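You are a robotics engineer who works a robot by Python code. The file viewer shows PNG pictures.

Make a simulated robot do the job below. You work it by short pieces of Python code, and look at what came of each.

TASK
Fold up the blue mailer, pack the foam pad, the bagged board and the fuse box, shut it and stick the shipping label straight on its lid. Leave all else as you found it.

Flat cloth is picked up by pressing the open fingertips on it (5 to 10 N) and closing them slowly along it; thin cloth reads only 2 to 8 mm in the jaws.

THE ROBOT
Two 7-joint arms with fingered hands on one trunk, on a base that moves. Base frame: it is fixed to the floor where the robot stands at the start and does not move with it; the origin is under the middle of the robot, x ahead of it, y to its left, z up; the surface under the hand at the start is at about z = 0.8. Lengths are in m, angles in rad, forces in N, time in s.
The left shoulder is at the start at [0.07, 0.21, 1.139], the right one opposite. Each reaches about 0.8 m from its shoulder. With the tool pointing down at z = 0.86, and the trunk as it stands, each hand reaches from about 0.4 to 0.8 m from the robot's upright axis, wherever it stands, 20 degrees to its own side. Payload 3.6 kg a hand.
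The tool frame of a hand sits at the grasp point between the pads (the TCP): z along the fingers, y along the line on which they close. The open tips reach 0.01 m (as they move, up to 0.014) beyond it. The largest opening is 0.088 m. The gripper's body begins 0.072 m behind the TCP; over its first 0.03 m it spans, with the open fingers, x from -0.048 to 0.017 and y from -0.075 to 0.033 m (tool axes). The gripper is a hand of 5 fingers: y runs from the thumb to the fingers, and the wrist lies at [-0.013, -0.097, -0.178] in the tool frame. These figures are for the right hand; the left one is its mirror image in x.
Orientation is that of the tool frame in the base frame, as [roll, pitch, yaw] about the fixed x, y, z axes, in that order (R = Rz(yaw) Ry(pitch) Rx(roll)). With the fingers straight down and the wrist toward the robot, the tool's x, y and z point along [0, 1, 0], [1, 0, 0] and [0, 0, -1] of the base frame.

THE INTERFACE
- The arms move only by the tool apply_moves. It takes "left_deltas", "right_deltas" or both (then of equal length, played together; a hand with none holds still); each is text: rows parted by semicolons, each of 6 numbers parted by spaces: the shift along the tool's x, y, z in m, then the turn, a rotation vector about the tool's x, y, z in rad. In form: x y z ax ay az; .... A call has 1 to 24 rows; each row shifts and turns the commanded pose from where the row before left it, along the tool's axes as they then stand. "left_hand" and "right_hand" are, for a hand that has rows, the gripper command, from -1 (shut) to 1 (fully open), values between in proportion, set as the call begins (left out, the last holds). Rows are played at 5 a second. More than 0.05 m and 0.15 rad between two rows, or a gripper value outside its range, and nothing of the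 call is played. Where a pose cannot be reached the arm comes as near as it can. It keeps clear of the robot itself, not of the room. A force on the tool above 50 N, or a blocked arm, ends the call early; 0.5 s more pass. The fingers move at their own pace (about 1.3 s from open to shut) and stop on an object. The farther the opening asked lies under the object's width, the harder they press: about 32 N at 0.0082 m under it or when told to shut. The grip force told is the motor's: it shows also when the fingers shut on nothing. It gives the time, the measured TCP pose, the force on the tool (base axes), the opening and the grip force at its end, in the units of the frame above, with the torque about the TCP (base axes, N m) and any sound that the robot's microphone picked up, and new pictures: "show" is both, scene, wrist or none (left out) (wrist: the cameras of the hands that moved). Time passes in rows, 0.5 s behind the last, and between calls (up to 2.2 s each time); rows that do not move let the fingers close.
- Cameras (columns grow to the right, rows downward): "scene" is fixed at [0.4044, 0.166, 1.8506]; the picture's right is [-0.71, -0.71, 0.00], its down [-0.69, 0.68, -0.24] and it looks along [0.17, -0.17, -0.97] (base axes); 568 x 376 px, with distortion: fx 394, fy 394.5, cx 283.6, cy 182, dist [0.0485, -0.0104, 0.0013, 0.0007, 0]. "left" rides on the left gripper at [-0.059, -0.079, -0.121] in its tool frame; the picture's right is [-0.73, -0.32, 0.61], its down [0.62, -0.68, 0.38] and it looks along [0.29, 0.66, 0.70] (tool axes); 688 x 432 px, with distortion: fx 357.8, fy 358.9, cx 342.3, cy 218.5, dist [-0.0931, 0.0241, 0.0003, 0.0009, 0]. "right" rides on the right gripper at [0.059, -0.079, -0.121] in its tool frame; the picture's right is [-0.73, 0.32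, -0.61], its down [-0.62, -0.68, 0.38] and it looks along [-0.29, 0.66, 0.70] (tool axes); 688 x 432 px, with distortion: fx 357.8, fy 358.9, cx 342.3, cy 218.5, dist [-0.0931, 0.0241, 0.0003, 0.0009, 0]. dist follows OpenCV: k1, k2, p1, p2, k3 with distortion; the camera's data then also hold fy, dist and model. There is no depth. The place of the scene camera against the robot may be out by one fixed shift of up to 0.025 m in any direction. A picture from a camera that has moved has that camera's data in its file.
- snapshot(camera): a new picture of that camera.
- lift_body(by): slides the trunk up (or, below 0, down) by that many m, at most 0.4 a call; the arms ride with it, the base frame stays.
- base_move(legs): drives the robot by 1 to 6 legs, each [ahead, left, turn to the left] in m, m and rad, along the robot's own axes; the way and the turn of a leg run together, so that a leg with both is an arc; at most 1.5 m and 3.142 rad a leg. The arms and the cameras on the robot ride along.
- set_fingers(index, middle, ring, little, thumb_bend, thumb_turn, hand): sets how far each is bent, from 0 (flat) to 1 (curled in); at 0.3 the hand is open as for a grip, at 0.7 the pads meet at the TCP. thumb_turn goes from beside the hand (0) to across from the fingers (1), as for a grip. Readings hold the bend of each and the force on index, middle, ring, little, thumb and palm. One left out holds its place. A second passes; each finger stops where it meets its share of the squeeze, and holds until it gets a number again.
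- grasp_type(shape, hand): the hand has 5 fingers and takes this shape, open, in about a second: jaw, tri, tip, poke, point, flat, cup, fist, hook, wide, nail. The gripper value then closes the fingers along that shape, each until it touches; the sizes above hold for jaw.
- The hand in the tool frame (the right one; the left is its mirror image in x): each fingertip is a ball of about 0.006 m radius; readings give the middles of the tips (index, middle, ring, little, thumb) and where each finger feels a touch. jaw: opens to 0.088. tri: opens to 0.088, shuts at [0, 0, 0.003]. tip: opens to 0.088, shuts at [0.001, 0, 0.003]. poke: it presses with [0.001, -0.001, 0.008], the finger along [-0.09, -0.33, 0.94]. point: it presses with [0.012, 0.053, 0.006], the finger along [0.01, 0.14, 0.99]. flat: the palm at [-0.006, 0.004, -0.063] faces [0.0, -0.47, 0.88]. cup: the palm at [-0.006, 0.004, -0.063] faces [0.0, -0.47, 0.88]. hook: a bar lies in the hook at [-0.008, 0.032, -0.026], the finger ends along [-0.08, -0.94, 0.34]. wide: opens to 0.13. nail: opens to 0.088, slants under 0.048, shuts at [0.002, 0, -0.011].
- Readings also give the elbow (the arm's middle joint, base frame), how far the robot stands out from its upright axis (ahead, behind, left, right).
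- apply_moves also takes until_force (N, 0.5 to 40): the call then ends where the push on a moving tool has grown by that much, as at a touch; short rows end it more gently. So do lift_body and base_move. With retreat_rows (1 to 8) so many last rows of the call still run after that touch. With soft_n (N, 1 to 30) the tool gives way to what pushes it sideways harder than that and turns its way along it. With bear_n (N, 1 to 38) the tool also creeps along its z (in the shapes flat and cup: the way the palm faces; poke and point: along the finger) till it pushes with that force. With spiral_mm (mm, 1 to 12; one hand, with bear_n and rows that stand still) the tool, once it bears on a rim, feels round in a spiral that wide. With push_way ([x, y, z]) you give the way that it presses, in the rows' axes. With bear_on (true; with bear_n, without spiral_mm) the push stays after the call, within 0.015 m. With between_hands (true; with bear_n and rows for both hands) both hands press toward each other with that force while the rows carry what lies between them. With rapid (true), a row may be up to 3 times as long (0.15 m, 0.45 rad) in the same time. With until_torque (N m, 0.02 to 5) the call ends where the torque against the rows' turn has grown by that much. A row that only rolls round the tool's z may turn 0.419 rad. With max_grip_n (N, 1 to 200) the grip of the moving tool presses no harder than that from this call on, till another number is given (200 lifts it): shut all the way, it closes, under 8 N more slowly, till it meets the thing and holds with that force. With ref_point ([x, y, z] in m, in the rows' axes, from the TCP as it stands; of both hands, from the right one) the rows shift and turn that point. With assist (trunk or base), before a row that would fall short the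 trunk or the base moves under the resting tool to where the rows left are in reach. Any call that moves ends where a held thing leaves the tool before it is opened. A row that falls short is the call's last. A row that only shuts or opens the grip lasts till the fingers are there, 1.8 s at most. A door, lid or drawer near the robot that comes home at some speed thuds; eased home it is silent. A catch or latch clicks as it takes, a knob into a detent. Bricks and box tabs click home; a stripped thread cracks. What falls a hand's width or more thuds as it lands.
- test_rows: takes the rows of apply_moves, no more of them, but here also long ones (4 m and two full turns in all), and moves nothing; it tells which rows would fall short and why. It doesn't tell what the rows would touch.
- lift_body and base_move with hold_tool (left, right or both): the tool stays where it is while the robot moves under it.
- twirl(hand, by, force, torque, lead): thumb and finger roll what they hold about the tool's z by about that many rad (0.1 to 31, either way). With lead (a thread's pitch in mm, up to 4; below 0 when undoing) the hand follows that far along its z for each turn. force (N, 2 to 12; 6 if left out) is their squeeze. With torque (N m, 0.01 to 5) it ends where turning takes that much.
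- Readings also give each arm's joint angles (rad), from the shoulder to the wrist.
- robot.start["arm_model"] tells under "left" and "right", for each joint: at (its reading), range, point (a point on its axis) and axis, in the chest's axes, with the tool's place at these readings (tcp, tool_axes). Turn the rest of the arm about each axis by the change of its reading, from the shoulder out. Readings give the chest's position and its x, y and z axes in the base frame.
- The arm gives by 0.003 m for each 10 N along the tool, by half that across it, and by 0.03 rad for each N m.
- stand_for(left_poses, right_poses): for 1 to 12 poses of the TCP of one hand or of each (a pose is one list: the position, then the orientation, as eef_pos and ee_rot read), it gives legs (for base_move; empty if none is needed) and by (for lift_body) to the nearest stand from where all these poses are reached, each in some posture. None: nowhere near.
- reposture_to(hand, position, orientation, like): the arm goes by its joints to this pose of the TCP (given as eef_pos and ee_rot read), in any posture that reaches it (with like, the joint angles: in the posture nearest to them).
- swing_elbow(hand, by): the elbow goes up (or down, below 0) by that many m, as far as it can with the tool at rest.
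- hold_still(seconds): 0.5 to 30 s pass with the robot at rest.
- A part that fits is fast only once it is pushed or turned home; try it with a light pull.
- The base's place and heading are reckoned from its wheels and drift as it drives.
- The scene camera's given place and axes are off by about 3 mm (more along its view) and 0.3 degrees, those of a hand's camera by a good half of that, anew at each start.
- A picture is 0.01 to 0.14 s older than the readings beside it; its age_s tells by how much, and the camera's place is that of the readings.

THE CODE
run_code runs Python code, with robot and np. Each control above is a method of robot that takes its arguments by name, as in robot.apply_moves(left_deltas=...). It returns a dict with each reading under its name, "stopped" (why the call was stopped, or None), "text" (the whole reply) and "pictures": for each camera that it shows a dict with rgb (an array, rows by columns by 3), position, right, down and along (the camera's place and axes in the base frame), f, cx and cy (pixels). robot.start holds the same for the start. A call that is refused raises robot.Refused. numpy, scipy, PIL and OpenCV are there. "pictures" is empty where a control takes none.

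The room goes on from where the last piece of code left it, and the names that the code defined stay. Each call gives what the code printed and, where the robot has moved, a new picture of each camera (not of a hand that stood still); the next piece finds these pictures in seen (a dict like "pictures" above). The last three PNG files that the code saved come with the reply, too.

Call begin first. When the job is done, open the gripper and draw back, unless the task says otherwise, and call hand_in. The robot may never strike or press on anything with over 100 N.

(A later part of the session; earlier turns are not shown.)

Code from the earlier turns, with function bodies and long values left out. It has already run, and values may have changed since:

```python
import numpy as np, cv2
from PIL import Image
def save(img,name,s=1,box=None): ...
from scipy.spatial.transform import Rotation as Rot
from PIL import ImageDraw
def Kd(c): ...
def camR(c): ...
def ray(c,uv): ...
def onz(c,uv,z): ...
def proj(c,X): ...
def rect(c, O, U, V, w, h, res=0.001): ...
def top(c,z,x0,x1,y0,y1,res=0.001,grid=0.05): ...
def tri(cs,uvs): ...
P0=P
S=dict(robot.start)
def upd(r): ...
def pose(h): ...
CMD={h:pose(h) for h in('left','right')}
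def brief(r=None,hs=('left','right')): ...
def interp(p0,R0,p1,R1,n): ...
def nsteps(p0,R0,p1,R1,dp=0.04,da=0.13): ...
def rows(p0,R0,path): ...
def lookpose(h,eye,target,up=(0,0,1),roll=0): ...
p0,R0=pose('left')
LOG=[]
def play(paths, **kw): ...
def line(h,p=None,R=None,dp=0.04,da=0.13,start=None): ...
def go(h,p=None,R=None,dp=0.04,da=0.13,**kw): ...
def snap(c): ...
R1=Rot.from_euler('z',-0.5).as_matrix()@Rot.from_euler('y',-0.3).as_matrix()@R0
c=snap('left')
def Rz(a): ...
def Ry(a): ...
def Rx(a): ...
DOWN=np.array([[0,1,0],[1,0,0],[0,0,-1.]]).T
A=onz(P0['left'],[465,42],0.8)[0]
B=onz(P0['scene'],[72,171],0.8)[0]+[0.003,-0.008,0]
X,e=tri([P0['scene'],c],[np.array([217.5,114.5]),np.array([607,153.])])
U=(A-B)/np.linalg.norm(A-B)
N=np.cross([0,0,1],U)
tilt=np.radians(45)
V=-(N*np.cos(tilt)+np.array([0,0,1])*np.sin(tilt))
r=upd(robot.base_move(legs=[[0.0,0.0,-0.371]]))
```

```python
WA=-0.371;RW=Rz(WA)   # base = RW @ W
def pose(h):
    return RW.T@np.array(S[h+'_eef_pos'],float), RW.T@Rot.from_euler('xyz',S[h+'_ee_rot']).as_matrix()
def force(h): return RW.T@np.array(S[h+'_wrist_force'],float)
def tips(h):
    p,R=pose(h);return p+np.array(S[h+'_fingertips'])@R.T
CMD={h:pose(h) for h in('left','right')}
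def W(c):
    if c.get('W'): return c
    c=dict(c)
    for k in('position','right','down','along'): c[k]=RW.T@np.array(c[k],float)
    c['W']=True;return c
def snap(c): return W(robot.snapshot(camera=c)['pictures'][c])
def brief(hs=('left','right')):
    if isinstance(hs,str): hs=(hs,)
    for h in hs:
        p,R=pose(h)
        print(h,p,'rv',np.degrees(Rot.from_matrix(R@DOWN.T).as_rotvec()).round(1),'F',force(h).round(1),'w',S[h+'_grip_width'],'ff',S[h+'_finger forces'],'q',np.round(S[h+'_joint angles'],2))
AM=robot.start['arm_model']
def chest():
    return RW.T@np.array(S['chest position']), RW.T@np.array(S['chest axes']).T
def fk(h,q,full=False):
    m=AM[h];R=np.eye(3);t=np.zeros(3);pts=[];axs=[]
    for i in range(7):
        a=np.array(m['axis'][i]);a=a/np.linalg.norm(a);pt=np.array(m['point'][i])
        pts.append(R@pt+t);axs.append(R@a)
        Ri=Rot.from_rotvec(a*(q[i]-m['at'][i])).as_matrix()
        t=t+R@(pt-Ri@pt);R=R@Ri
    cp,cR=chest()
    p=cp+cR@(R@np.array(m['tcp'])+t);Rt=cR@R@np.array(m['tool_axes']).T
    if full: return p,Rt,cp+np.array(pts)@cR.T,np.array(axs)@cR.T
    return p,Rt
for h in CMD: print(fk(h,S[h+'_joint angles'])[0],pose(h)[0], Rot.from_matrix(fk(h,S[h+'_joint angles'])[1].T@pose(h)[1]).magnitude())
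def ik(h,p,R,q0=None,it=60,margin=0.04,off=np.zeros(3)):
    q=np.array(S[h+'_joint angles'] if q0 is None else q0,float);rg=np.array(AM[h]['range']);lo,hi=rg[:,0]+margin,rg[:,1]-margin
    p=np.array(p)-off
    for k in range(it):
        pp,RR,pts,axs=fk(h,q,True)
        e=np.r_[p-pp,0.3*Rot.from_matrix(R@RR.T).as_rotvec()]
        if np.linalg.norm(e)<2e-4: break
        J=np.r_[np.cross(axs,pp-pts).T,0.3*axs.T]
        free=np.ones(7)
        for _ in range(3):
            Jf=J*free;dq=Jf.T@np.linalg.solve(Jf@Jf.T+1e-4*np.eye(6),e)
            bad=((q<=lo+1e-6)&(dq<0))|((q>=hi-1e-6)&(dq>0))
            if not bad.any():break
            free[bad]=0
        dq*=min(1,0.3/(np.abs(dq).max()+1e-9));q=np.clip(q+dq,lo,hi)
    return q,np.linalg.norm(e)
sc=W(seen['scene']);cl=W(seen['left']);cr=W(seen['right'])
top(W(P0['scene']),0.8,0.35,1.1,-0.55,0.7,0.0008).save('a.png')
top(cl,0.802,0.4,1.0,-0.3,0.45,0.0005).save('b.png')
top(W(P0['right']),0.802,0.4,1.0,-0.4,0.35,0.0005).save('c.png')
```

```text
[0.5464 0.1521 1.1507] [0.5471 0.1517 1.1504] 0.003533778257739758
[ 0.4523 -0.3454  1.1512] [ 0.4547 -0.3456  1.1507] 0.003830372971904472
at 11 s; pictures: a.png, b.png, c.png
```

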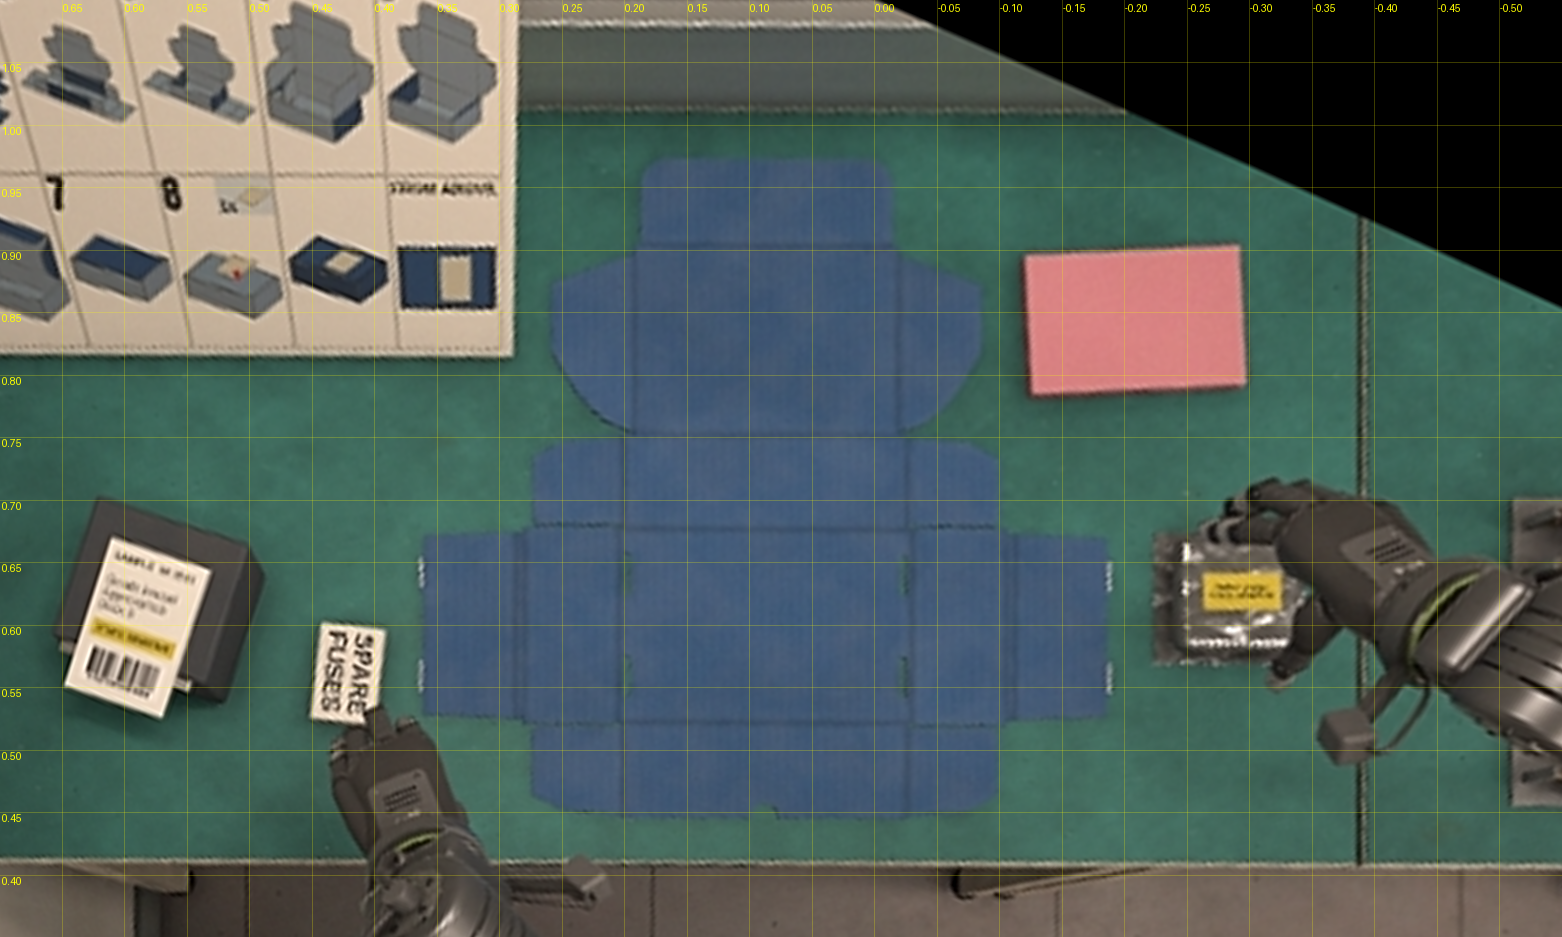

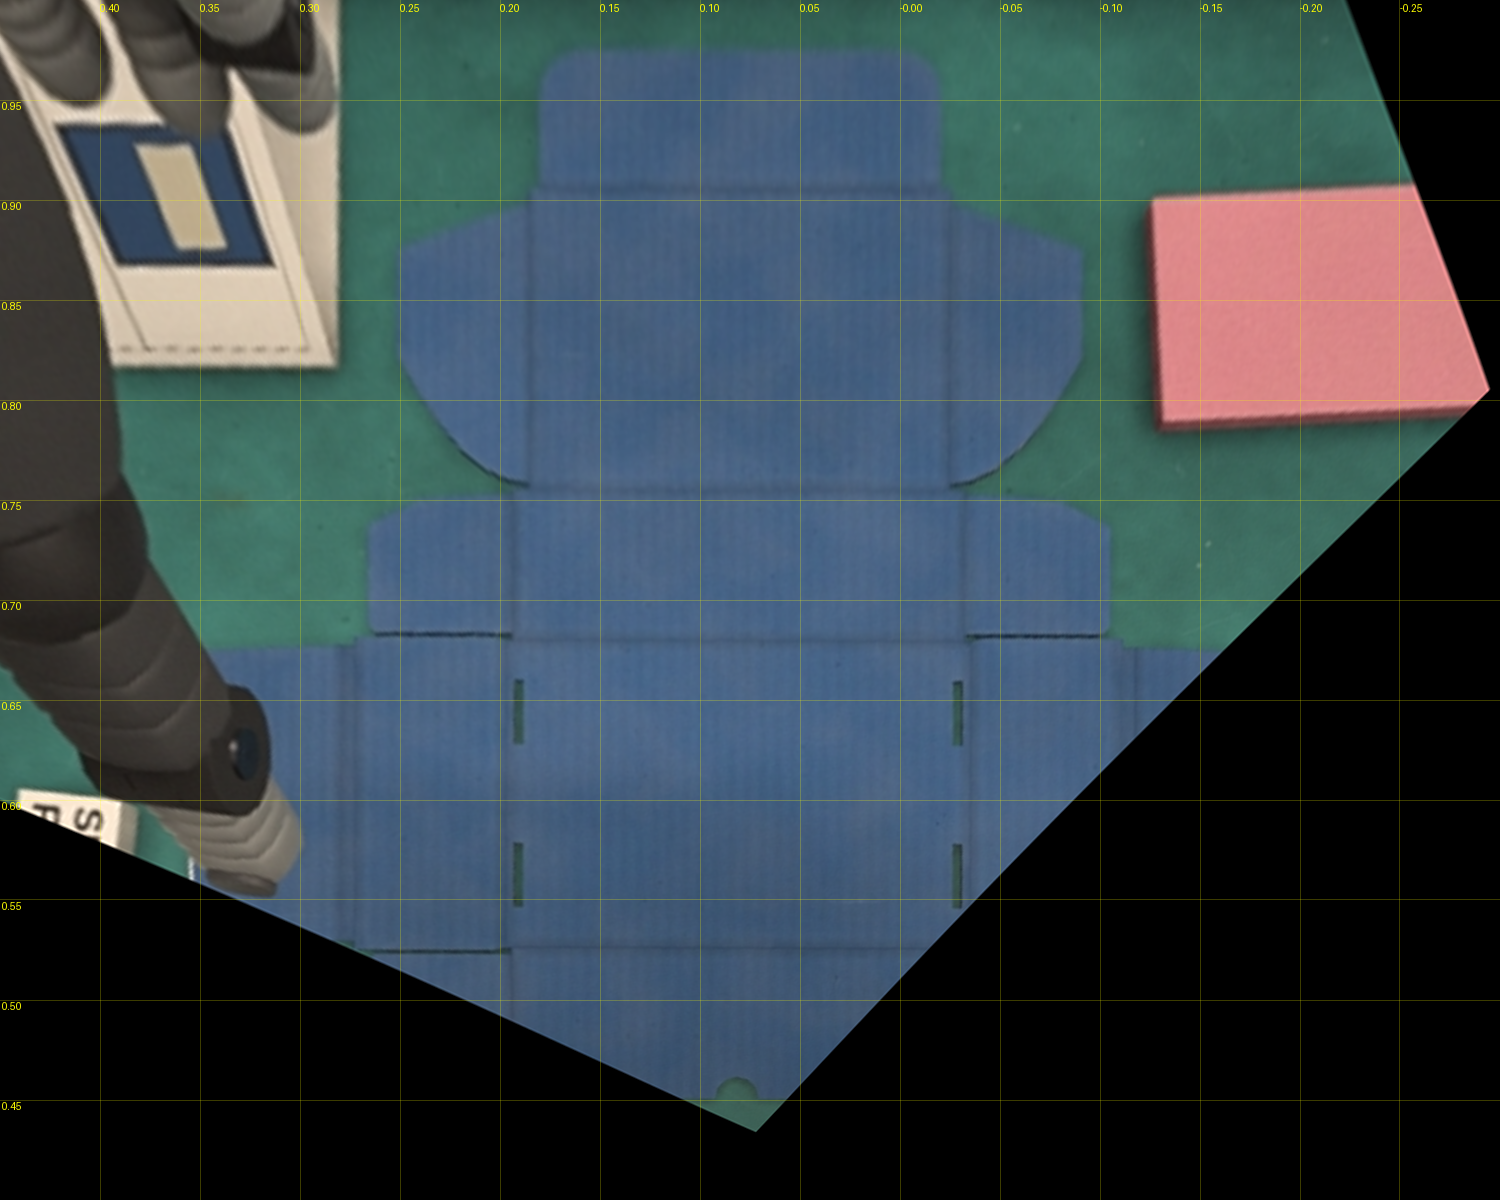

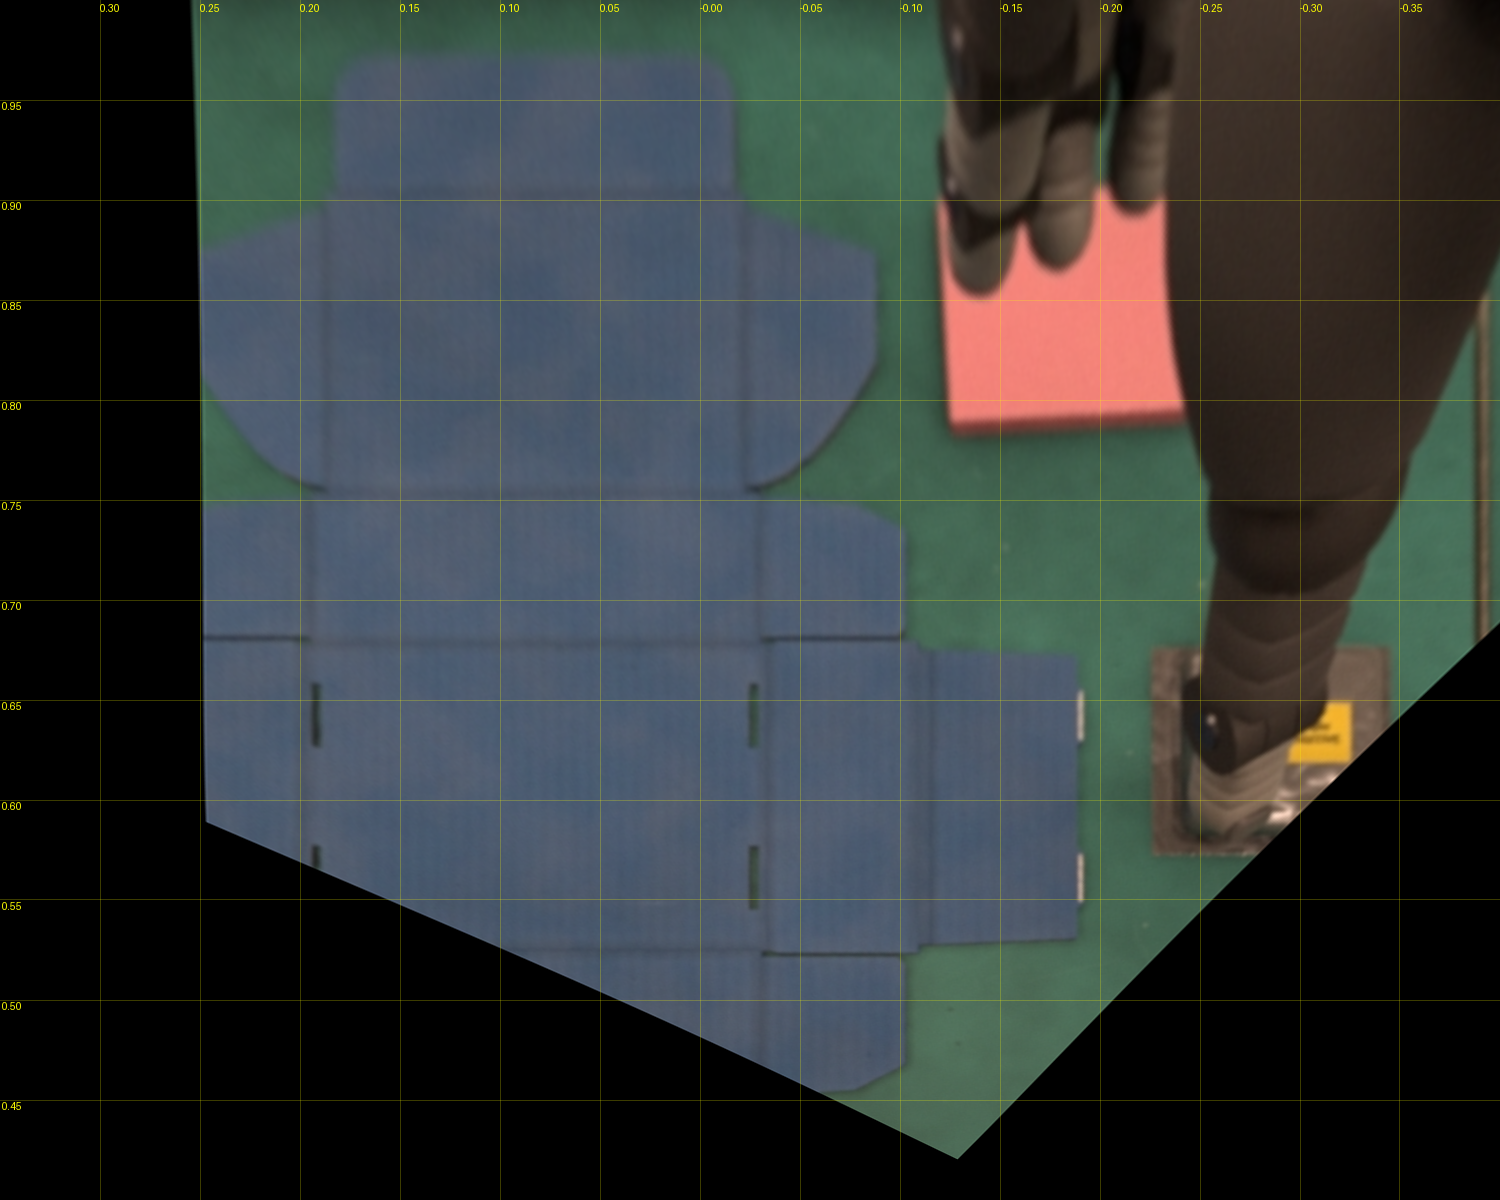

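```python
def test(paths):
    a={h+'_deltas':rows(*CMD[h],v) for h,v in paths.items()}
    t=robot.test_rows(**a)['text']
    return ' | '.join(l for l in t.split('\n') if 'fingertips' not in l)
def go2(L=None,R=None,dp=0.04,da=0.13,**kw):
    tg={}
    if L is not None: tg['left']=L
    if R is not None: tg['right']=R
    tg={h:(CMD[h][0] if v[0] is None else np.array(v[0],float),CMD[h][1] if v[1] is None else v[1]) for h,v in tg.items()}
    n=max(nsteps(*CMD[h],*v,dp,da) for h,v in tg.items())
    r=play({h:interp(*CMD[h],*v,n) for h,v in tg.items()},**kw)
    for h in tg:
        e=pose(h)[0]-tg[h][0];ea=Rot.from_matrix(pose(h)[1].T@tg[h][1]).magnitude()
        if np.linalg.norm(e)>0.004 or ea>0.03: print('ERR',h,e,ea)
    return r
d2r=np.radians
Lp=(np.array([0.55,0.22,1.08]),Rz(d2r(-70))@Ry(d2r(-45))@DOWN)
Rp=(np.array([0.56,-0.02,1.0]),DOWN)
print(test({'left':[Lp],'right':[Rp]}))
print(ik('left',*Lp),ik('right',*Rp))
```

```text
right hand would fall short: row 1 (row 1: joint 1, 2 at its end (1 is at the shoulder); short by 0.093 m and 0.0 rad; another posture of the arm reaches the last pose; with assist the robot looks for a place from which the rows are in reach)
(array([ 1.0009,  1.1082, -1.0948,  1.4915,  2.7725, -0.8907, -1.5382]), np.float64(1.2491397768983661e-05)) (array([-1.1119,  2.5256,  0.9265,  2.0237,  0.9915, -0.8695,  1.6685]), np.float64(0.09550729657761518))
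at 11 s; pictures: scene
```

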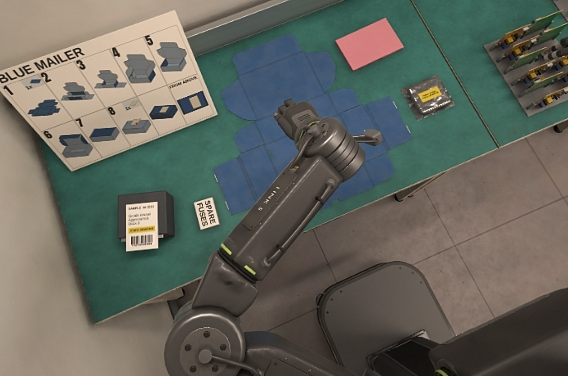

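```python
ql=np.array(S['left_joint angles'])
import itertools
pl,Rl=fk('left',ql)
for s in itertools.product([1,-1],repeat=4):
    q=ql*np.array([1,1,s[0],1,s[1],s[2],s[3]])
    p,R=fk('right',q)
    if np.linalg.norm(p-pl*[1,-1,1])<0.05: print(s,p,R)
def scan(h,p,R,n=40,seed=0,off=np.zeros(3)):
    rng=np.random.default_rng(seed);rg=np.array(AM[h]['range']);out=[]
    for i in range(n):
        q,e=ik(h,p,R,rg[:,0]+(rg[:,1]-rg[:,0])*rng.uniform(0.1,0.9,7),off=off)
        if e<1e-3:
            m=np.minimum(q-rg[:,0],rg[:,1]-q).min();el=fk(h,q,True)[2][3]
            out.append((m,q,el))
    out.sort(key=lambda t:-t[0]);return out
for m,q,el in scan('right',[0.56,-0.1,1.0],DOWN)[:12]: print(round(m,2),q.round(2),el)
```

```text
(1, 1, 1, 1) [ 0.547  -0.1495  1.151 ] [[-0.0061  1.      0.0049]
 [ 1.      0.0061 -0.0005]
 [-0.0005  0.0048 -1.    ]]
0.39 [ 1.89  0.53 -2.18  1.84 -2.14  0.96 -1.55] [ 0.3397 -0.3427  1.31  ]
0.35 [ 1.92  0.51 -2.22  1.84  1.01 -0.93  1.62] [ 0.3397 -0.3381  1.3178]
0.17 [ 2.05  0.4  -2.4   1.84  1.05 -0.79  1.73] [ 0.3384 -0.3119  1.3523]
0.13 [ 1.45  0.65 -1.6   1.84  0.82 -1.29  1.32] [ 0.3309 -0.3724  1.2043]
0.1 [ 1.39  0.65 -1.54  1.84  0.8  -1.32  1.28] [ 0.3291 -0.3724  1.1927]
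0.08 [ 1.37  0.65 -1.51  1.84  0.79 -1.33  1.27] [ 0.3283 -0.3722  1.1876]
0.08 [ 1.37  0.65 -1.51  1.84  0.79 -1.33  1.27] [ 0.3283 -0.3722  1.1874]
0.08 [ 1.36  0.65 -1.5   1.84  0.79 -1.34  1.27] [ 0.328  -0.3721  1.1859]
0.06 [ 1.34  0.65 -1.47  1.84  0.77 -1.35  1.25] [ 0.327  -0.3718  1.1802]
0.06 [ 1.33  0.65 -1.46  1.84  0.77 -1.36  1.24] [ 0.3266 -0.3715  1.1779]
0.05 [ 1.31  0.65 -1.43  1.84 -2.38  1.37 -1.91] [ 0.3259 -0.3711  1.1735]
at 11 s; pictures: none, as the robot has not moved
```

```python
def repost(h,p,R,like=None):
    kw={} if like is None else {'like':[float(x) for x in like]}
    r=upd(robot.reposture_to(hand=h,position=[float(x) for x in RW@np.array(p)],orientation=[float(x) for x in Rot.from_matrix(RW@R).as_euler('xyz')],**kw))
    CMD[h]=(np.array(p,float),R) if not r['stopped'] else pose(h)
    if r['stopped']: print('STOPPED',r['stopped'])
    return r
def shape(h,s):
    r=upd(robot.grasp_type(shape=s,hand=h));
    if r['stopped']: print('STOPPED',r['stopped'])
    return r
def fing(h,**k):
    r=upd(robot.set_fingers(hand=h,**k));
    if r['stopped']: print('STOPPED',r['stopped'])
    return r
repost('right',[0.52,-0.25,1.13],DOWN,[1.9,0.7,-1.9,1.9,1.2,-1.1,1.3]);brief()
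Lp=(np.array([0.56,0.24,1.05]),Rz(d2r(-60))@Ry(d2r(-45))@DOWN)
Rp=(np.array([0.52,-0.04,1.0]),DOWN)
print(test({'left':[Lp],'right':[Rp]}))
go2(Lp,Rp);brief()
```

```text
left [0.5468 0.1514 1.1507] rv [ 0.1 -0.1 -0.2] F [-0.2  0.2  0. ] w 0.0878 ff [0.0, 0.0, 0.1, 0.0, 0.0, 0.0] q [ 1.9   0.8  -1.69  1.92  1.23 -1.32  1.17]
right [ 0.5187 -0.2503  1.1303] rv [-0.1  0.1  0.1] F [ 0.5 -0.4  0.3] w 0.0878 ff [0.0, 0.0, 0.0, 0.0, 0.1, 0.1] q [ 1.99  1.13 -1.84  2.06  1.24 -1.21  1.  ]
every row is in reach
>> left joints allow a turn about the tool's z of: [0.873, -0.698] | right joints allow a turn about the tool's z of: [1.571, -0.873]
left [0.561  0.2385 1.0493] rv [-23.7 -40.4 -56.6] F [ 0.1  0.1 -0.1] w 0.0878 ff [0.1, 0.0, 0.0, 0.0, 0.0, 0.0] q [ 0.81  1.14 -0.96  1.55  2.75 -0.71 -1.56]
right [ 0.5186 -0.0408  0.9996] rv [-0.1  0.1  0.1] F [-0.5 -0.4 -0.2] w 0.0878 ff [0.0, 0.1, 0.0, 0.0, 0.0, 0.1] q [ 1.74  0.46 -1.95  1.94  0.92 -1.23  1.68]
at 19 s; pictures: scene, right, left
```

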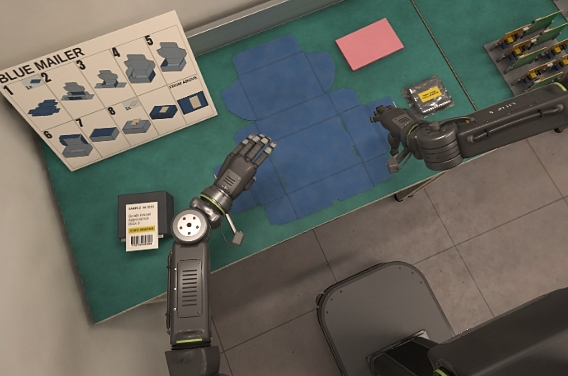

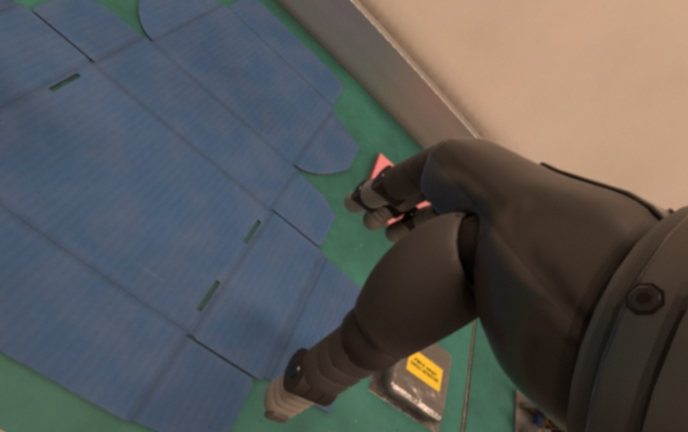

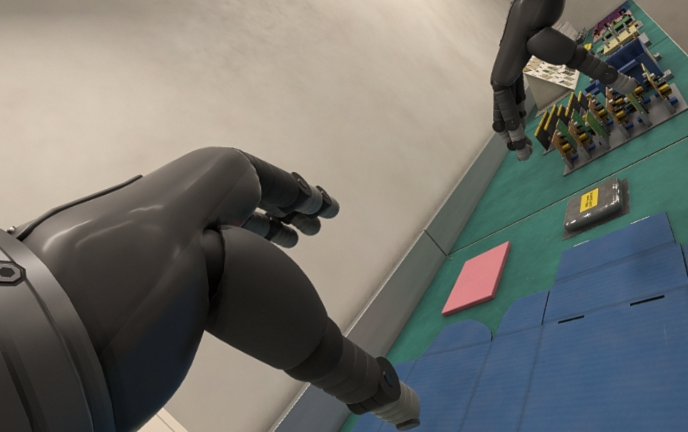

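```python
Lp=(np.array([0.55,0.20,1.06]),Rz(d2r(-72))@Ry(d2r(-50))@DOWN)
Rp=(np.array([0.59,0.0,0.93]),DOWN)
print(test({'left':[Lp],'right':[Rp]}))
go2(Lp,Rp);brief()
def sideview(c,h='right',res=0.0005):
    p,R=pose(h)
    O=p+R@np.array([0,0.12,-0.2])
    im=Image.fromarray(rect(c,O,-R[:,1],R[:,2],0.26,0.23,res));d=ImageDraw.Draw(im,'RGBA')
    for y in np.arange(-0.14,0.121,0.02):
        r=(0.12-y)/res;d.line([(r,0),(r,im.height)],fill=(255,255,0,50));d.text((r,2),'%d'%round(y*1000),fill=(255,0,0,255))
    for z in np.arange(-0.2,0.03,0.02):
        r=(z+0.2)/res;d.line([(0,r),(im.width,r)],fill=(255,255,0,50));d.text((2,r),'%d'%round(z*1000),fill=(255,0,0,255))
    for t in S[h+'_fingertips']:
        u,v=(0.12-t[1])/res,(t[2]+0.2)/res;d.ellipse([u-2,v-2,u+2,v+2],fill=(255,0,0,255))
    return im
def sheet(ims,nc,name):
    w,h=ims[0].size;nr=(len(ims)+nc-1)//nc
    s=Image.new('RGB',(w*nc,h*nr))
    for i,im in enumerate(ims): s.paste(im,((i%nc)*w,(i//nc)*h))
    s.save(name)
ims=[];SH={}
for s in['jaw','flat','point','poke','nail','hook']:
    shape('right',s);im=sideview(snap('left'));ImageDraw.Draw(im).text((200,20),s,fill=(0,0,255));ims.append(im)
    SH[s]=np.array(S['right_fingertips']);print(s,S['right_bend'],S['right_fingertips'])
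sheet(ims,3,'a.png')
```

```text
every row is in reach
>> left joints allow a turn about the tool's z of: [0.524, -0.873] | right joints allow a turn about the tool's z of: [1.222, -0.698]
left [0.5509 0.2002 1.0595] rv [-31.2 -43.1 -67. ] F [-0.3  0.7 -0.1] w 0.0878 ff [0.0, 0.0, 0.2, 0.1, 0.0, 0.0] q [ 0.71  0.96 -0.73  1.46  2.6  -0.96 -1.51]
right [0.5883 0.0002 0.9295] rv [-0.2  0.1  0. ] F [ 0.1  0.7 -0.5] w 0.0878 ff [0.1, 0.1, 0.0, 0.0, 0.0, 0.1] q [ 1.57  0.24 -1.99  1.49  0.88 -1.05  1.58]
jaw [0.3, 0.3, 0.3, 0.3, 0.3, 0.97] [[0.0048, 0.0488, 0.0027], [-0.009, 0.05, 0.0022], [-0.0231, 0.0502, 0.0001], [-0.0361, 0.0484, -0.0157], [0.0002, -0.0499, 0.0008]]
flat [0.03, 0.03, 0.05, 0.04, 0.71, 0.21] [[0.0086, 0.0766, -0.0164], [-0.0093, 0.0862, -0.0124], [-0.0265, 0.0778, -0.0146], [-0.0443, 0.0609, -0.0276], [0.0398, 0.043, -0.0372]]
point [0.28, 0.96, 0.96, 0.94, 0.98, 0.58] [[0.0105, 0.0509, 0.0018], [-0.0077, -0.0072, -0.0435], [-0.02, -0.0082, -0.0481], [-0.032, -0.0082, -0.0491], [0.016, 0.0283, -0.0228]]
poke [0.71, 0.91, 0.91, 0.92, 1.0, 0.94] [[0.0011, 0.0033, 0.0032], [-0.0074, -0.0024, -0.0371], [-0.0217, -0.0065, -0.0414], [-0.0318, -0.0072, -0.0472], [0.009, 0.0007, -0.0314]]
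nail [0.31, 0.93, 0.95, 0.96, 0.34, 0.97] [[-0.0003, 0.0494, 0.0022], [-0.0074, -0.0035, -0.0393], [-0.0202, -0.0068, -0.0461], [-0.0305, -0.0073, -0.0512], [0.0005, -0.0483, 0.0024]]
hook [0.56, 0.5, 0.56, 0.63, 0.77, 0.16] [[0.007, 0.0285, -0.0124], [-0.0093, 0.0333, -0.0077], [-0.0236, 0.0278, -0.0123], [-0.0398, 0.0214, -0.0238], [0.0411, 0.0411, -0.0356]]
at 27 s; pictures: scene, right, left, a.png
```

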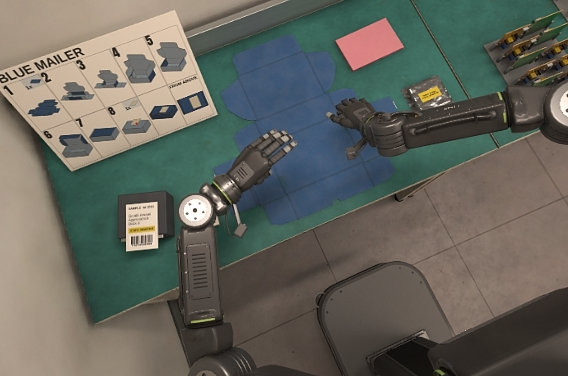

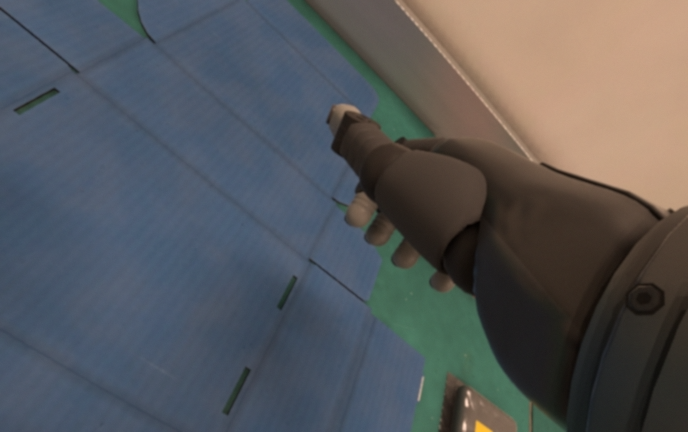

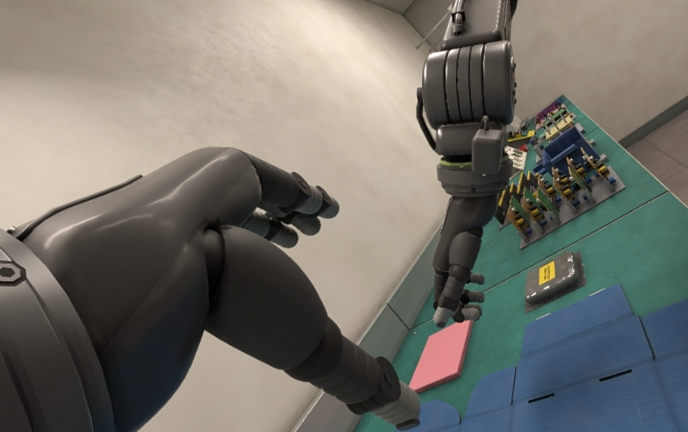

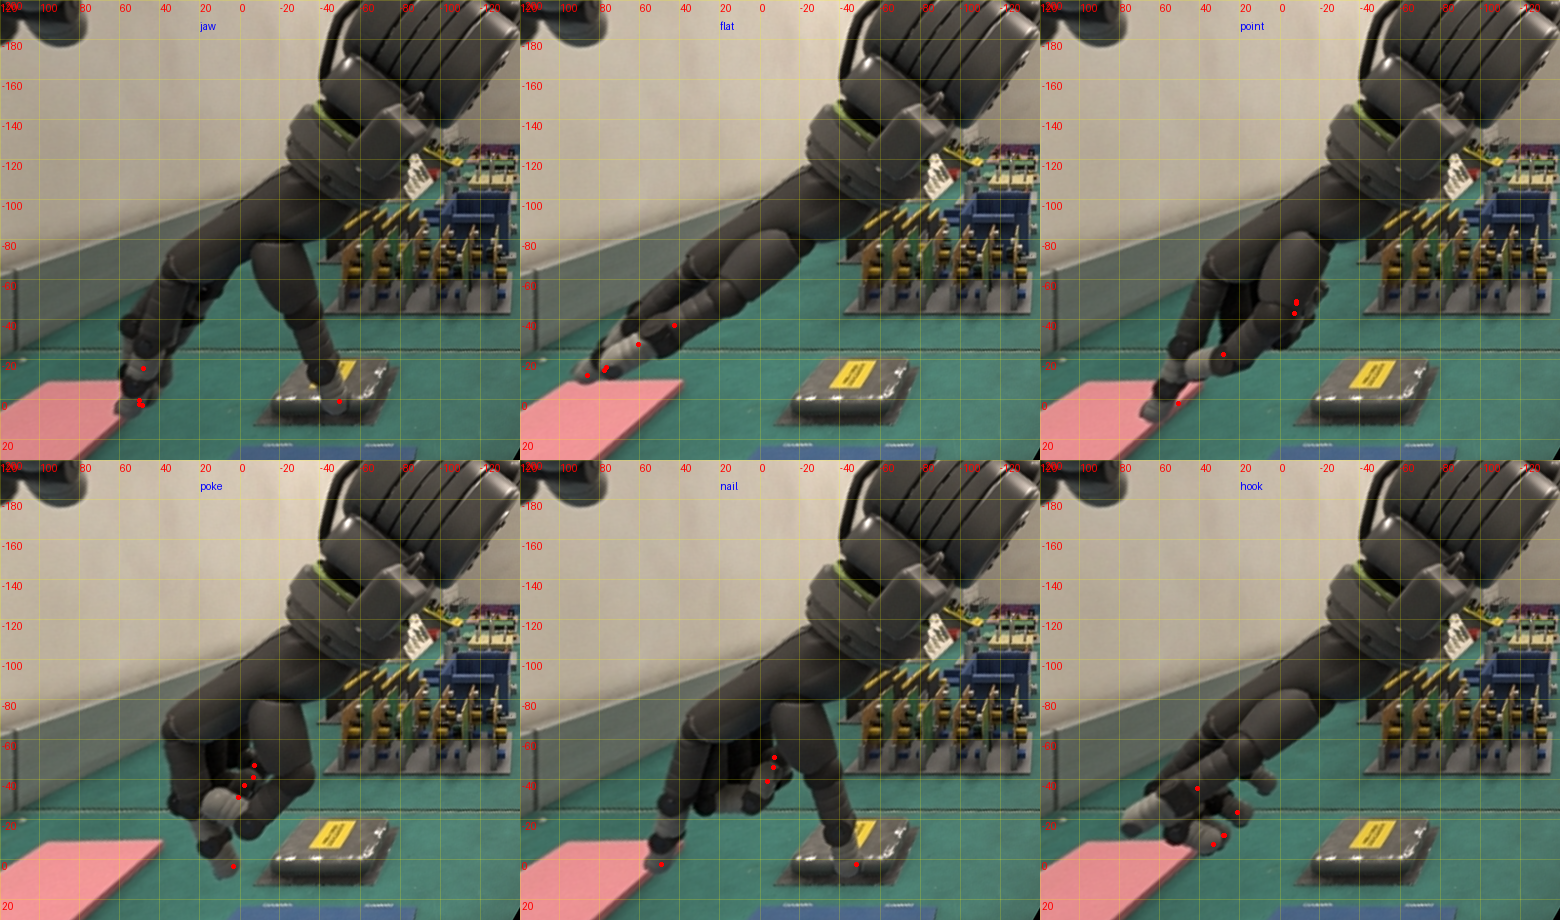

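```python
def grip(h,v,n=4,**kw):
    return play({h:[CMD[h]]*n},**{h+'_hand':float(v)},**kw)
def gv(w): return w/0.088*2-1
_play=play
def play(paths,**kw):
    n=max(len(v) for v in paths.values())
    paths={h:list(v)+[v[-1]]*(n-len(v)) for h,v in paths.items()}
    r=None
    for i in range(0,n,24):
        a={h+'_deltas':rows(*CMD[h],v[i:i+24]) for h,v in paths.items()}
        r=upd(robot.apply_moves(**a,**kw));LOG.append(r['text'])
        for h,v in paths.items(): CMD[h]=v[i:i+24][-1]
        if r['stopped'] or any(k in kw for k in('bear_n','soft_n')):
            for h in paths: CMD[h]=pose(h)
        extra=[l for l in r['text'].split('\n') if not l.startswith(('left_','right_','time_s','trunk travel','robot x','stands out','chest ','left joints','right joints'))]
        if extra: print('>>',' | '.join(extra))
        if r['stopped']: break
    return r
shape('right','nail')
go('right',[0.58,0.06,0.95])
def tipview(c,h='right',res=0.0002):
    p,R=pose(h)
    O=p+R@np.array([0,0.05,-0.07])
    im=Image.fromarray(rect(c,O,-R[:,1],R[:,2],0.1,0.09,res));d=ImageDraw.Draw(im,'RGBA')
    for y in np.arange(-0.05,0.051,0.01):
        r=(0.05-y)/res;d.line([(r,0),(r,im.height)],fill=(255,255,0,50));d.text((r,2),'%d'%round(y*1000),fill=(255,0,0,255))
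    for z in np.arange(-0.07,0.02,0.01):
        r=(z+0.07)/res;d.line([(0,r),(im.width,r)],fill=(255,255,0,50));d.text((2,r),'%d'%round(z*1000),fill=(255,0,0,255))
    for t in np.array(S[h+'_fingertips'])[[0,4]]:
        u,v=(0.05-t[1])/res,(t[2]+0.07)/res;d.ellipse([u-2,v-2,u+2,v+2],fill=(255,0,0,255))
    return im
ims=[];ims2=[]
for w in[0.06,0.045,0.03,0.015,0.0]:
    grip('right',gv(w));ims.append(tipview(snap('left')));print(w,S['right_grip_width'],S['right_bend'],np.array(S['right_fingertips'])[[0,4]].ravel())
    ims2.append(Image.fromarray(snap('right')['rgb']).crop((230,170,430,400)).resize((500,575),Image.LANCZOS))
sheet(ims,3,'a.png');sheet(ims2,3,'b.png')
```

```text
0.06 0.06 [0.46, 0.93, 0.95, 0.96, 0.38, 1.0] [ 0.0004  0.0346 -0.0029 -0.0001 -0.0358 -0.0039]
0.045 0.0437 [0.57, 0.93, 0.95, 0.96, 0.38, 1.0] [ 0.0001  0.0276 -0.0113  0.0013 -0.0289 -0.0112]
0.03 0.0301 [0.67, 0.93, 0.95, 0.96, 0.48, 1.0] [ 0.0011  0.0205 -0.0114  0.001  -0.0221 -0.0109]
0.015 0.0141 [0.72, 0.93, 0.95, 0.96, 0.5, 1.0] [ 0.0016  0.014  -0.0105  0.0021 -0.013  -0.0106]
0.0 0.0 [0.76, 0.99, 1.0, 1.0, 0.56, 1.0] [ 0.004   0.0019 -0.0099  0.0006 -0.0053 -0.0118]
at 38 s; pictures: scene, right, a.png, b.png
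```

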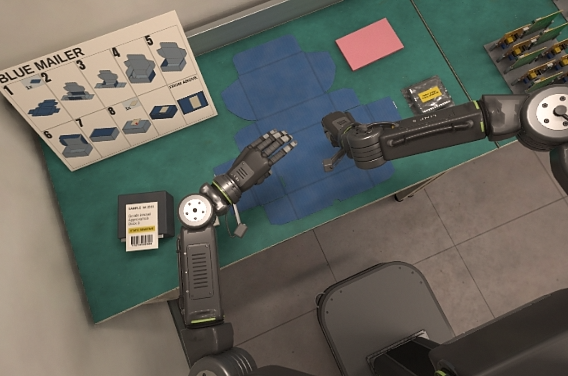

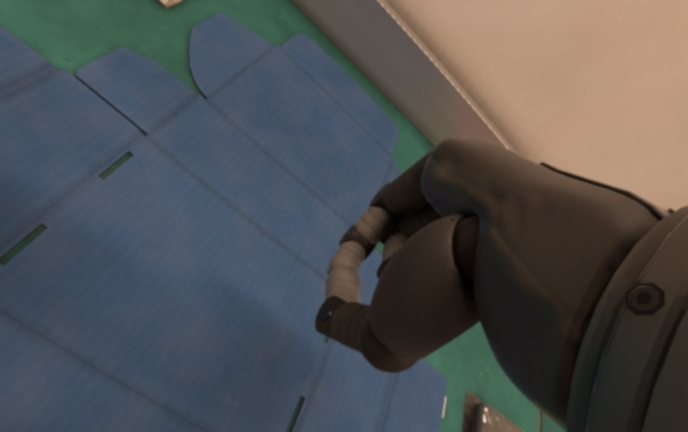

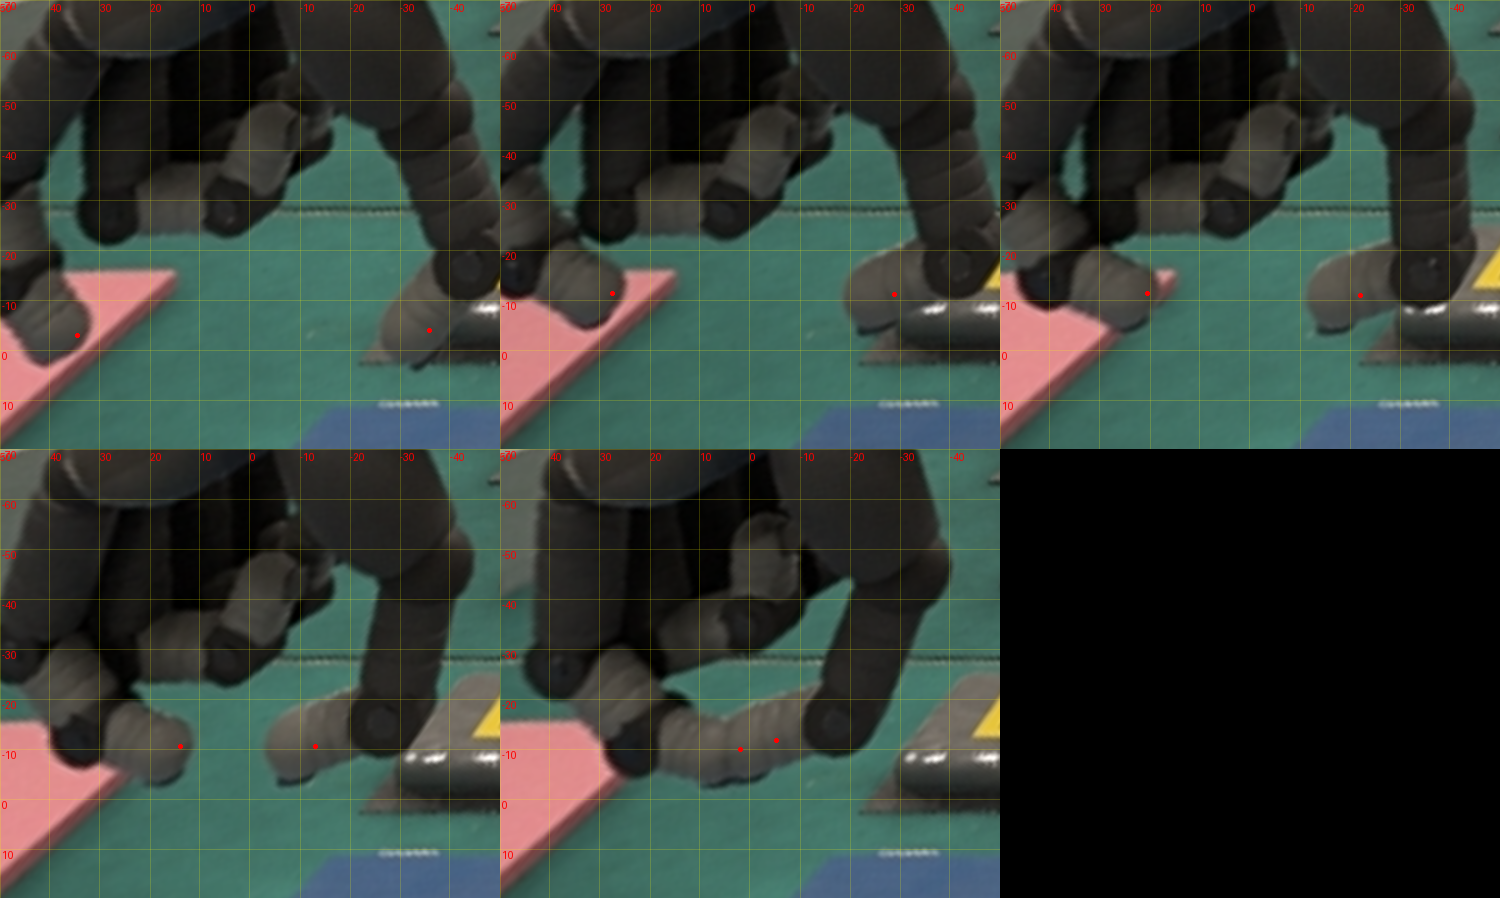

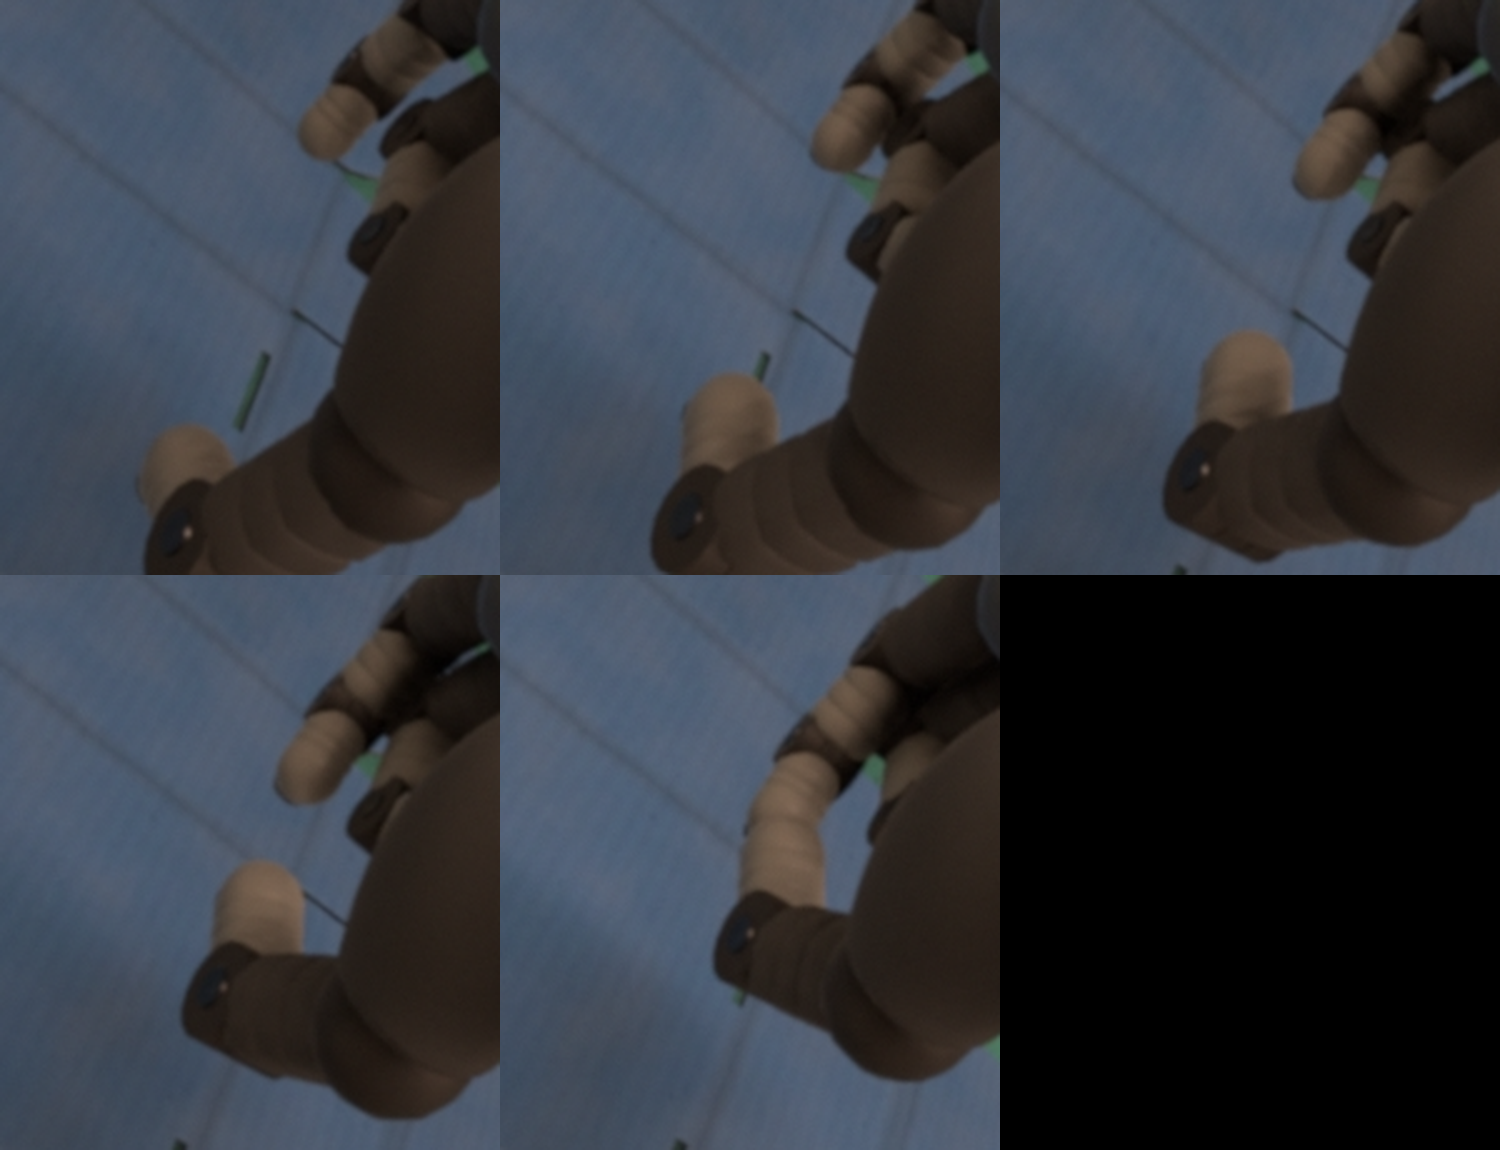

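```python
def tipt(h,i=0): return np.array(S[h+'_fingertips'][i])
def at(h,X,R,t=None,i=0):
    t=tipt(h,i) if t is None else np.array(t)
    return np.array(X,float)-R@t,R
def touch(h,d,f=2.0,dp=0.002,**kw):
    p,R=CMD[h]
    return play({h:line(h,p+np.array(d),R,dp)},until_force=f,**kw)
def rel(h,d,dp=0.02,**kw):
    return go(h,CMD[h][0]+np.array(d),None,dp,**kw)
shape('right','poke')
Lp=(np.array([0.58,0.22,0.98]),Rz(d2r(-72))@Ry(d2r(-15))@DOWN)
Rp=at('right',[0.49,-0.15,0.83],DOWN)
print(test({'left':[Lp],'right':[Rp]}))
go2(Lp,Rp)
touch('right',[0,0,-0.035],2.0,0.0015);print(tips('right')[0]);brief('right')
r=upd(robot.hold_still(seconds=0.5));print(tips('right')[0],force('right'));print(r['text'])
rel('right',[0,0,0.01]);rel('right',[0,0.08,0])
touch('right',[0,0,-0.02],2.0,0.001);print(tips('right')[0]);brief('right')
r=upd(robot.hold_still(seconds=0.5));print(tips('right')[0],force('right'))
rel('right',[0,0,0.02])
```

```text
every row is in reach
>> stopped in row 19 (right hand): the force on the tool changed by as much as was asked; the commanded pose now lies on the row's line, as far along as the tool got
[ 0.4876 -0.1524  0.8062]
right [ 0.4872 -0.154   0.8092] rv [-0.1  0.   0.1] F [-0.3 -0.6  1. ] w 0.0 ff [1.1, 0.0, 0.0, 0.1, 0.1, 0.0] q [ 1.37  0.66 -2.2   1.84  0.33 -0.96  1.88]
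[ 0.4889 -0.1506  0.8076] [ 0.3988 -1.0252  1.5   ]
time_s: 48.2
left_eef_pos: [0.6215, -0.0057, 0.9794]
left_ee_rot: [2.879, 0.002, -0.057]
left_wrist_force: [-0.3, 1.7, -0.7]
left_mean force: [-0.31, -0.13, 0.09]
left_wrist_torque: [0.01, 0.01, 0.04]
left_grip_width: 0.0878
left_gripper_force: 0.1
left_shape: jaw
left_bend: [0.3, 0.3, 0.3, 0.3, 0.3, 0.97]
left_finger forces: [0.0, 0.1, 0.0, 0.1, 0.0, 0.0]
left_fingertips: [[-0.0056, 0.0491, 0.002], [0.0088, 0.0506, 0.0029], [0.024, 0.0497, -0.0004], [0.0354, 0.048, -0.0168], [0.0003, -0.0498, 0.0014]]
left_joint angles: [1.011, 0.859, -1.028, 1.295, 2.002, -1.07, -1.138]
left_elbow: [0.3981, 0.3021, 1.141]
right_eef_pos: [0.3991, -0.3186, 0.8102]
right_ee_rot: [-3.141, 0.001, 1.202]
right_wrist_force: [0.0, -1.1, 1.5]
right_mean force: [-0.56, -0.25, 1.23]
right_wrist_torque: [-0.03, -0.01, -0.01]
right_grip_width: 0.0
right_gripper_force: 0.0
right_shape: poke
right_bend: [0.71, 0.93, 0.95, 0.96, 1.0, 1.0]
right_finger forces: [2.0, 0.0, 0.0, 0.0, 0.0, 0.0]
right_fingertips: [[0.0016, 0.0015, 0.0026], [-0.0085, -0.0032, -0.0394], [-0.0209, -0.0068, -0.046], [-0.0305, -0.0081, -0.053], [0.0061, -0.003, -0.0357]]
right_touch: [[0.0036, 0.0041, 0.0085], -, -, -, -]
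right_joint angles: [1.372, 0.661, -2.199, 1.838, 0.332, -0.956, 1.878]
right_elbow: [0.1603, -0.4697, 1.1755]
trunk travel left (down, up): [-0.781, 0.159]
robot x, y, heading: [0.0026, 0.0012, -0.369]
stands out: [0.636, 0.267, 0.5, 0.456]
chest position: [0.004, -0.0015, 1.2423]
chest axes: [[0.9328, -0.3603, -0.0029], [0.3603, 0.9328, -0.0005], [0.0029, -0.0006, 1.0]]
>> stopped in row 10 (right hand): the force on the tool changed by as much as was asked; the commanded pose now lies on the row's line, as far along as the tool got
[ 0.4878 -0.0682  0.8105]
right [ 0.4869 -0.0707  0.8132] rv [ 0.  -0.1  0.1] F [0.9 0.8 1.5] w 0.0 ff [1.7, 0.0, 0.1, 0.0, 0.1, 0.0] q [ 1.31  0.45 -2.11  1.76  0.41 -1.09  1.89]
[ 0.4877 -0.0681  0.8105] [-0.5229 -0.3107  2.    ]
at 54 s; pictures: scene, right, left
```

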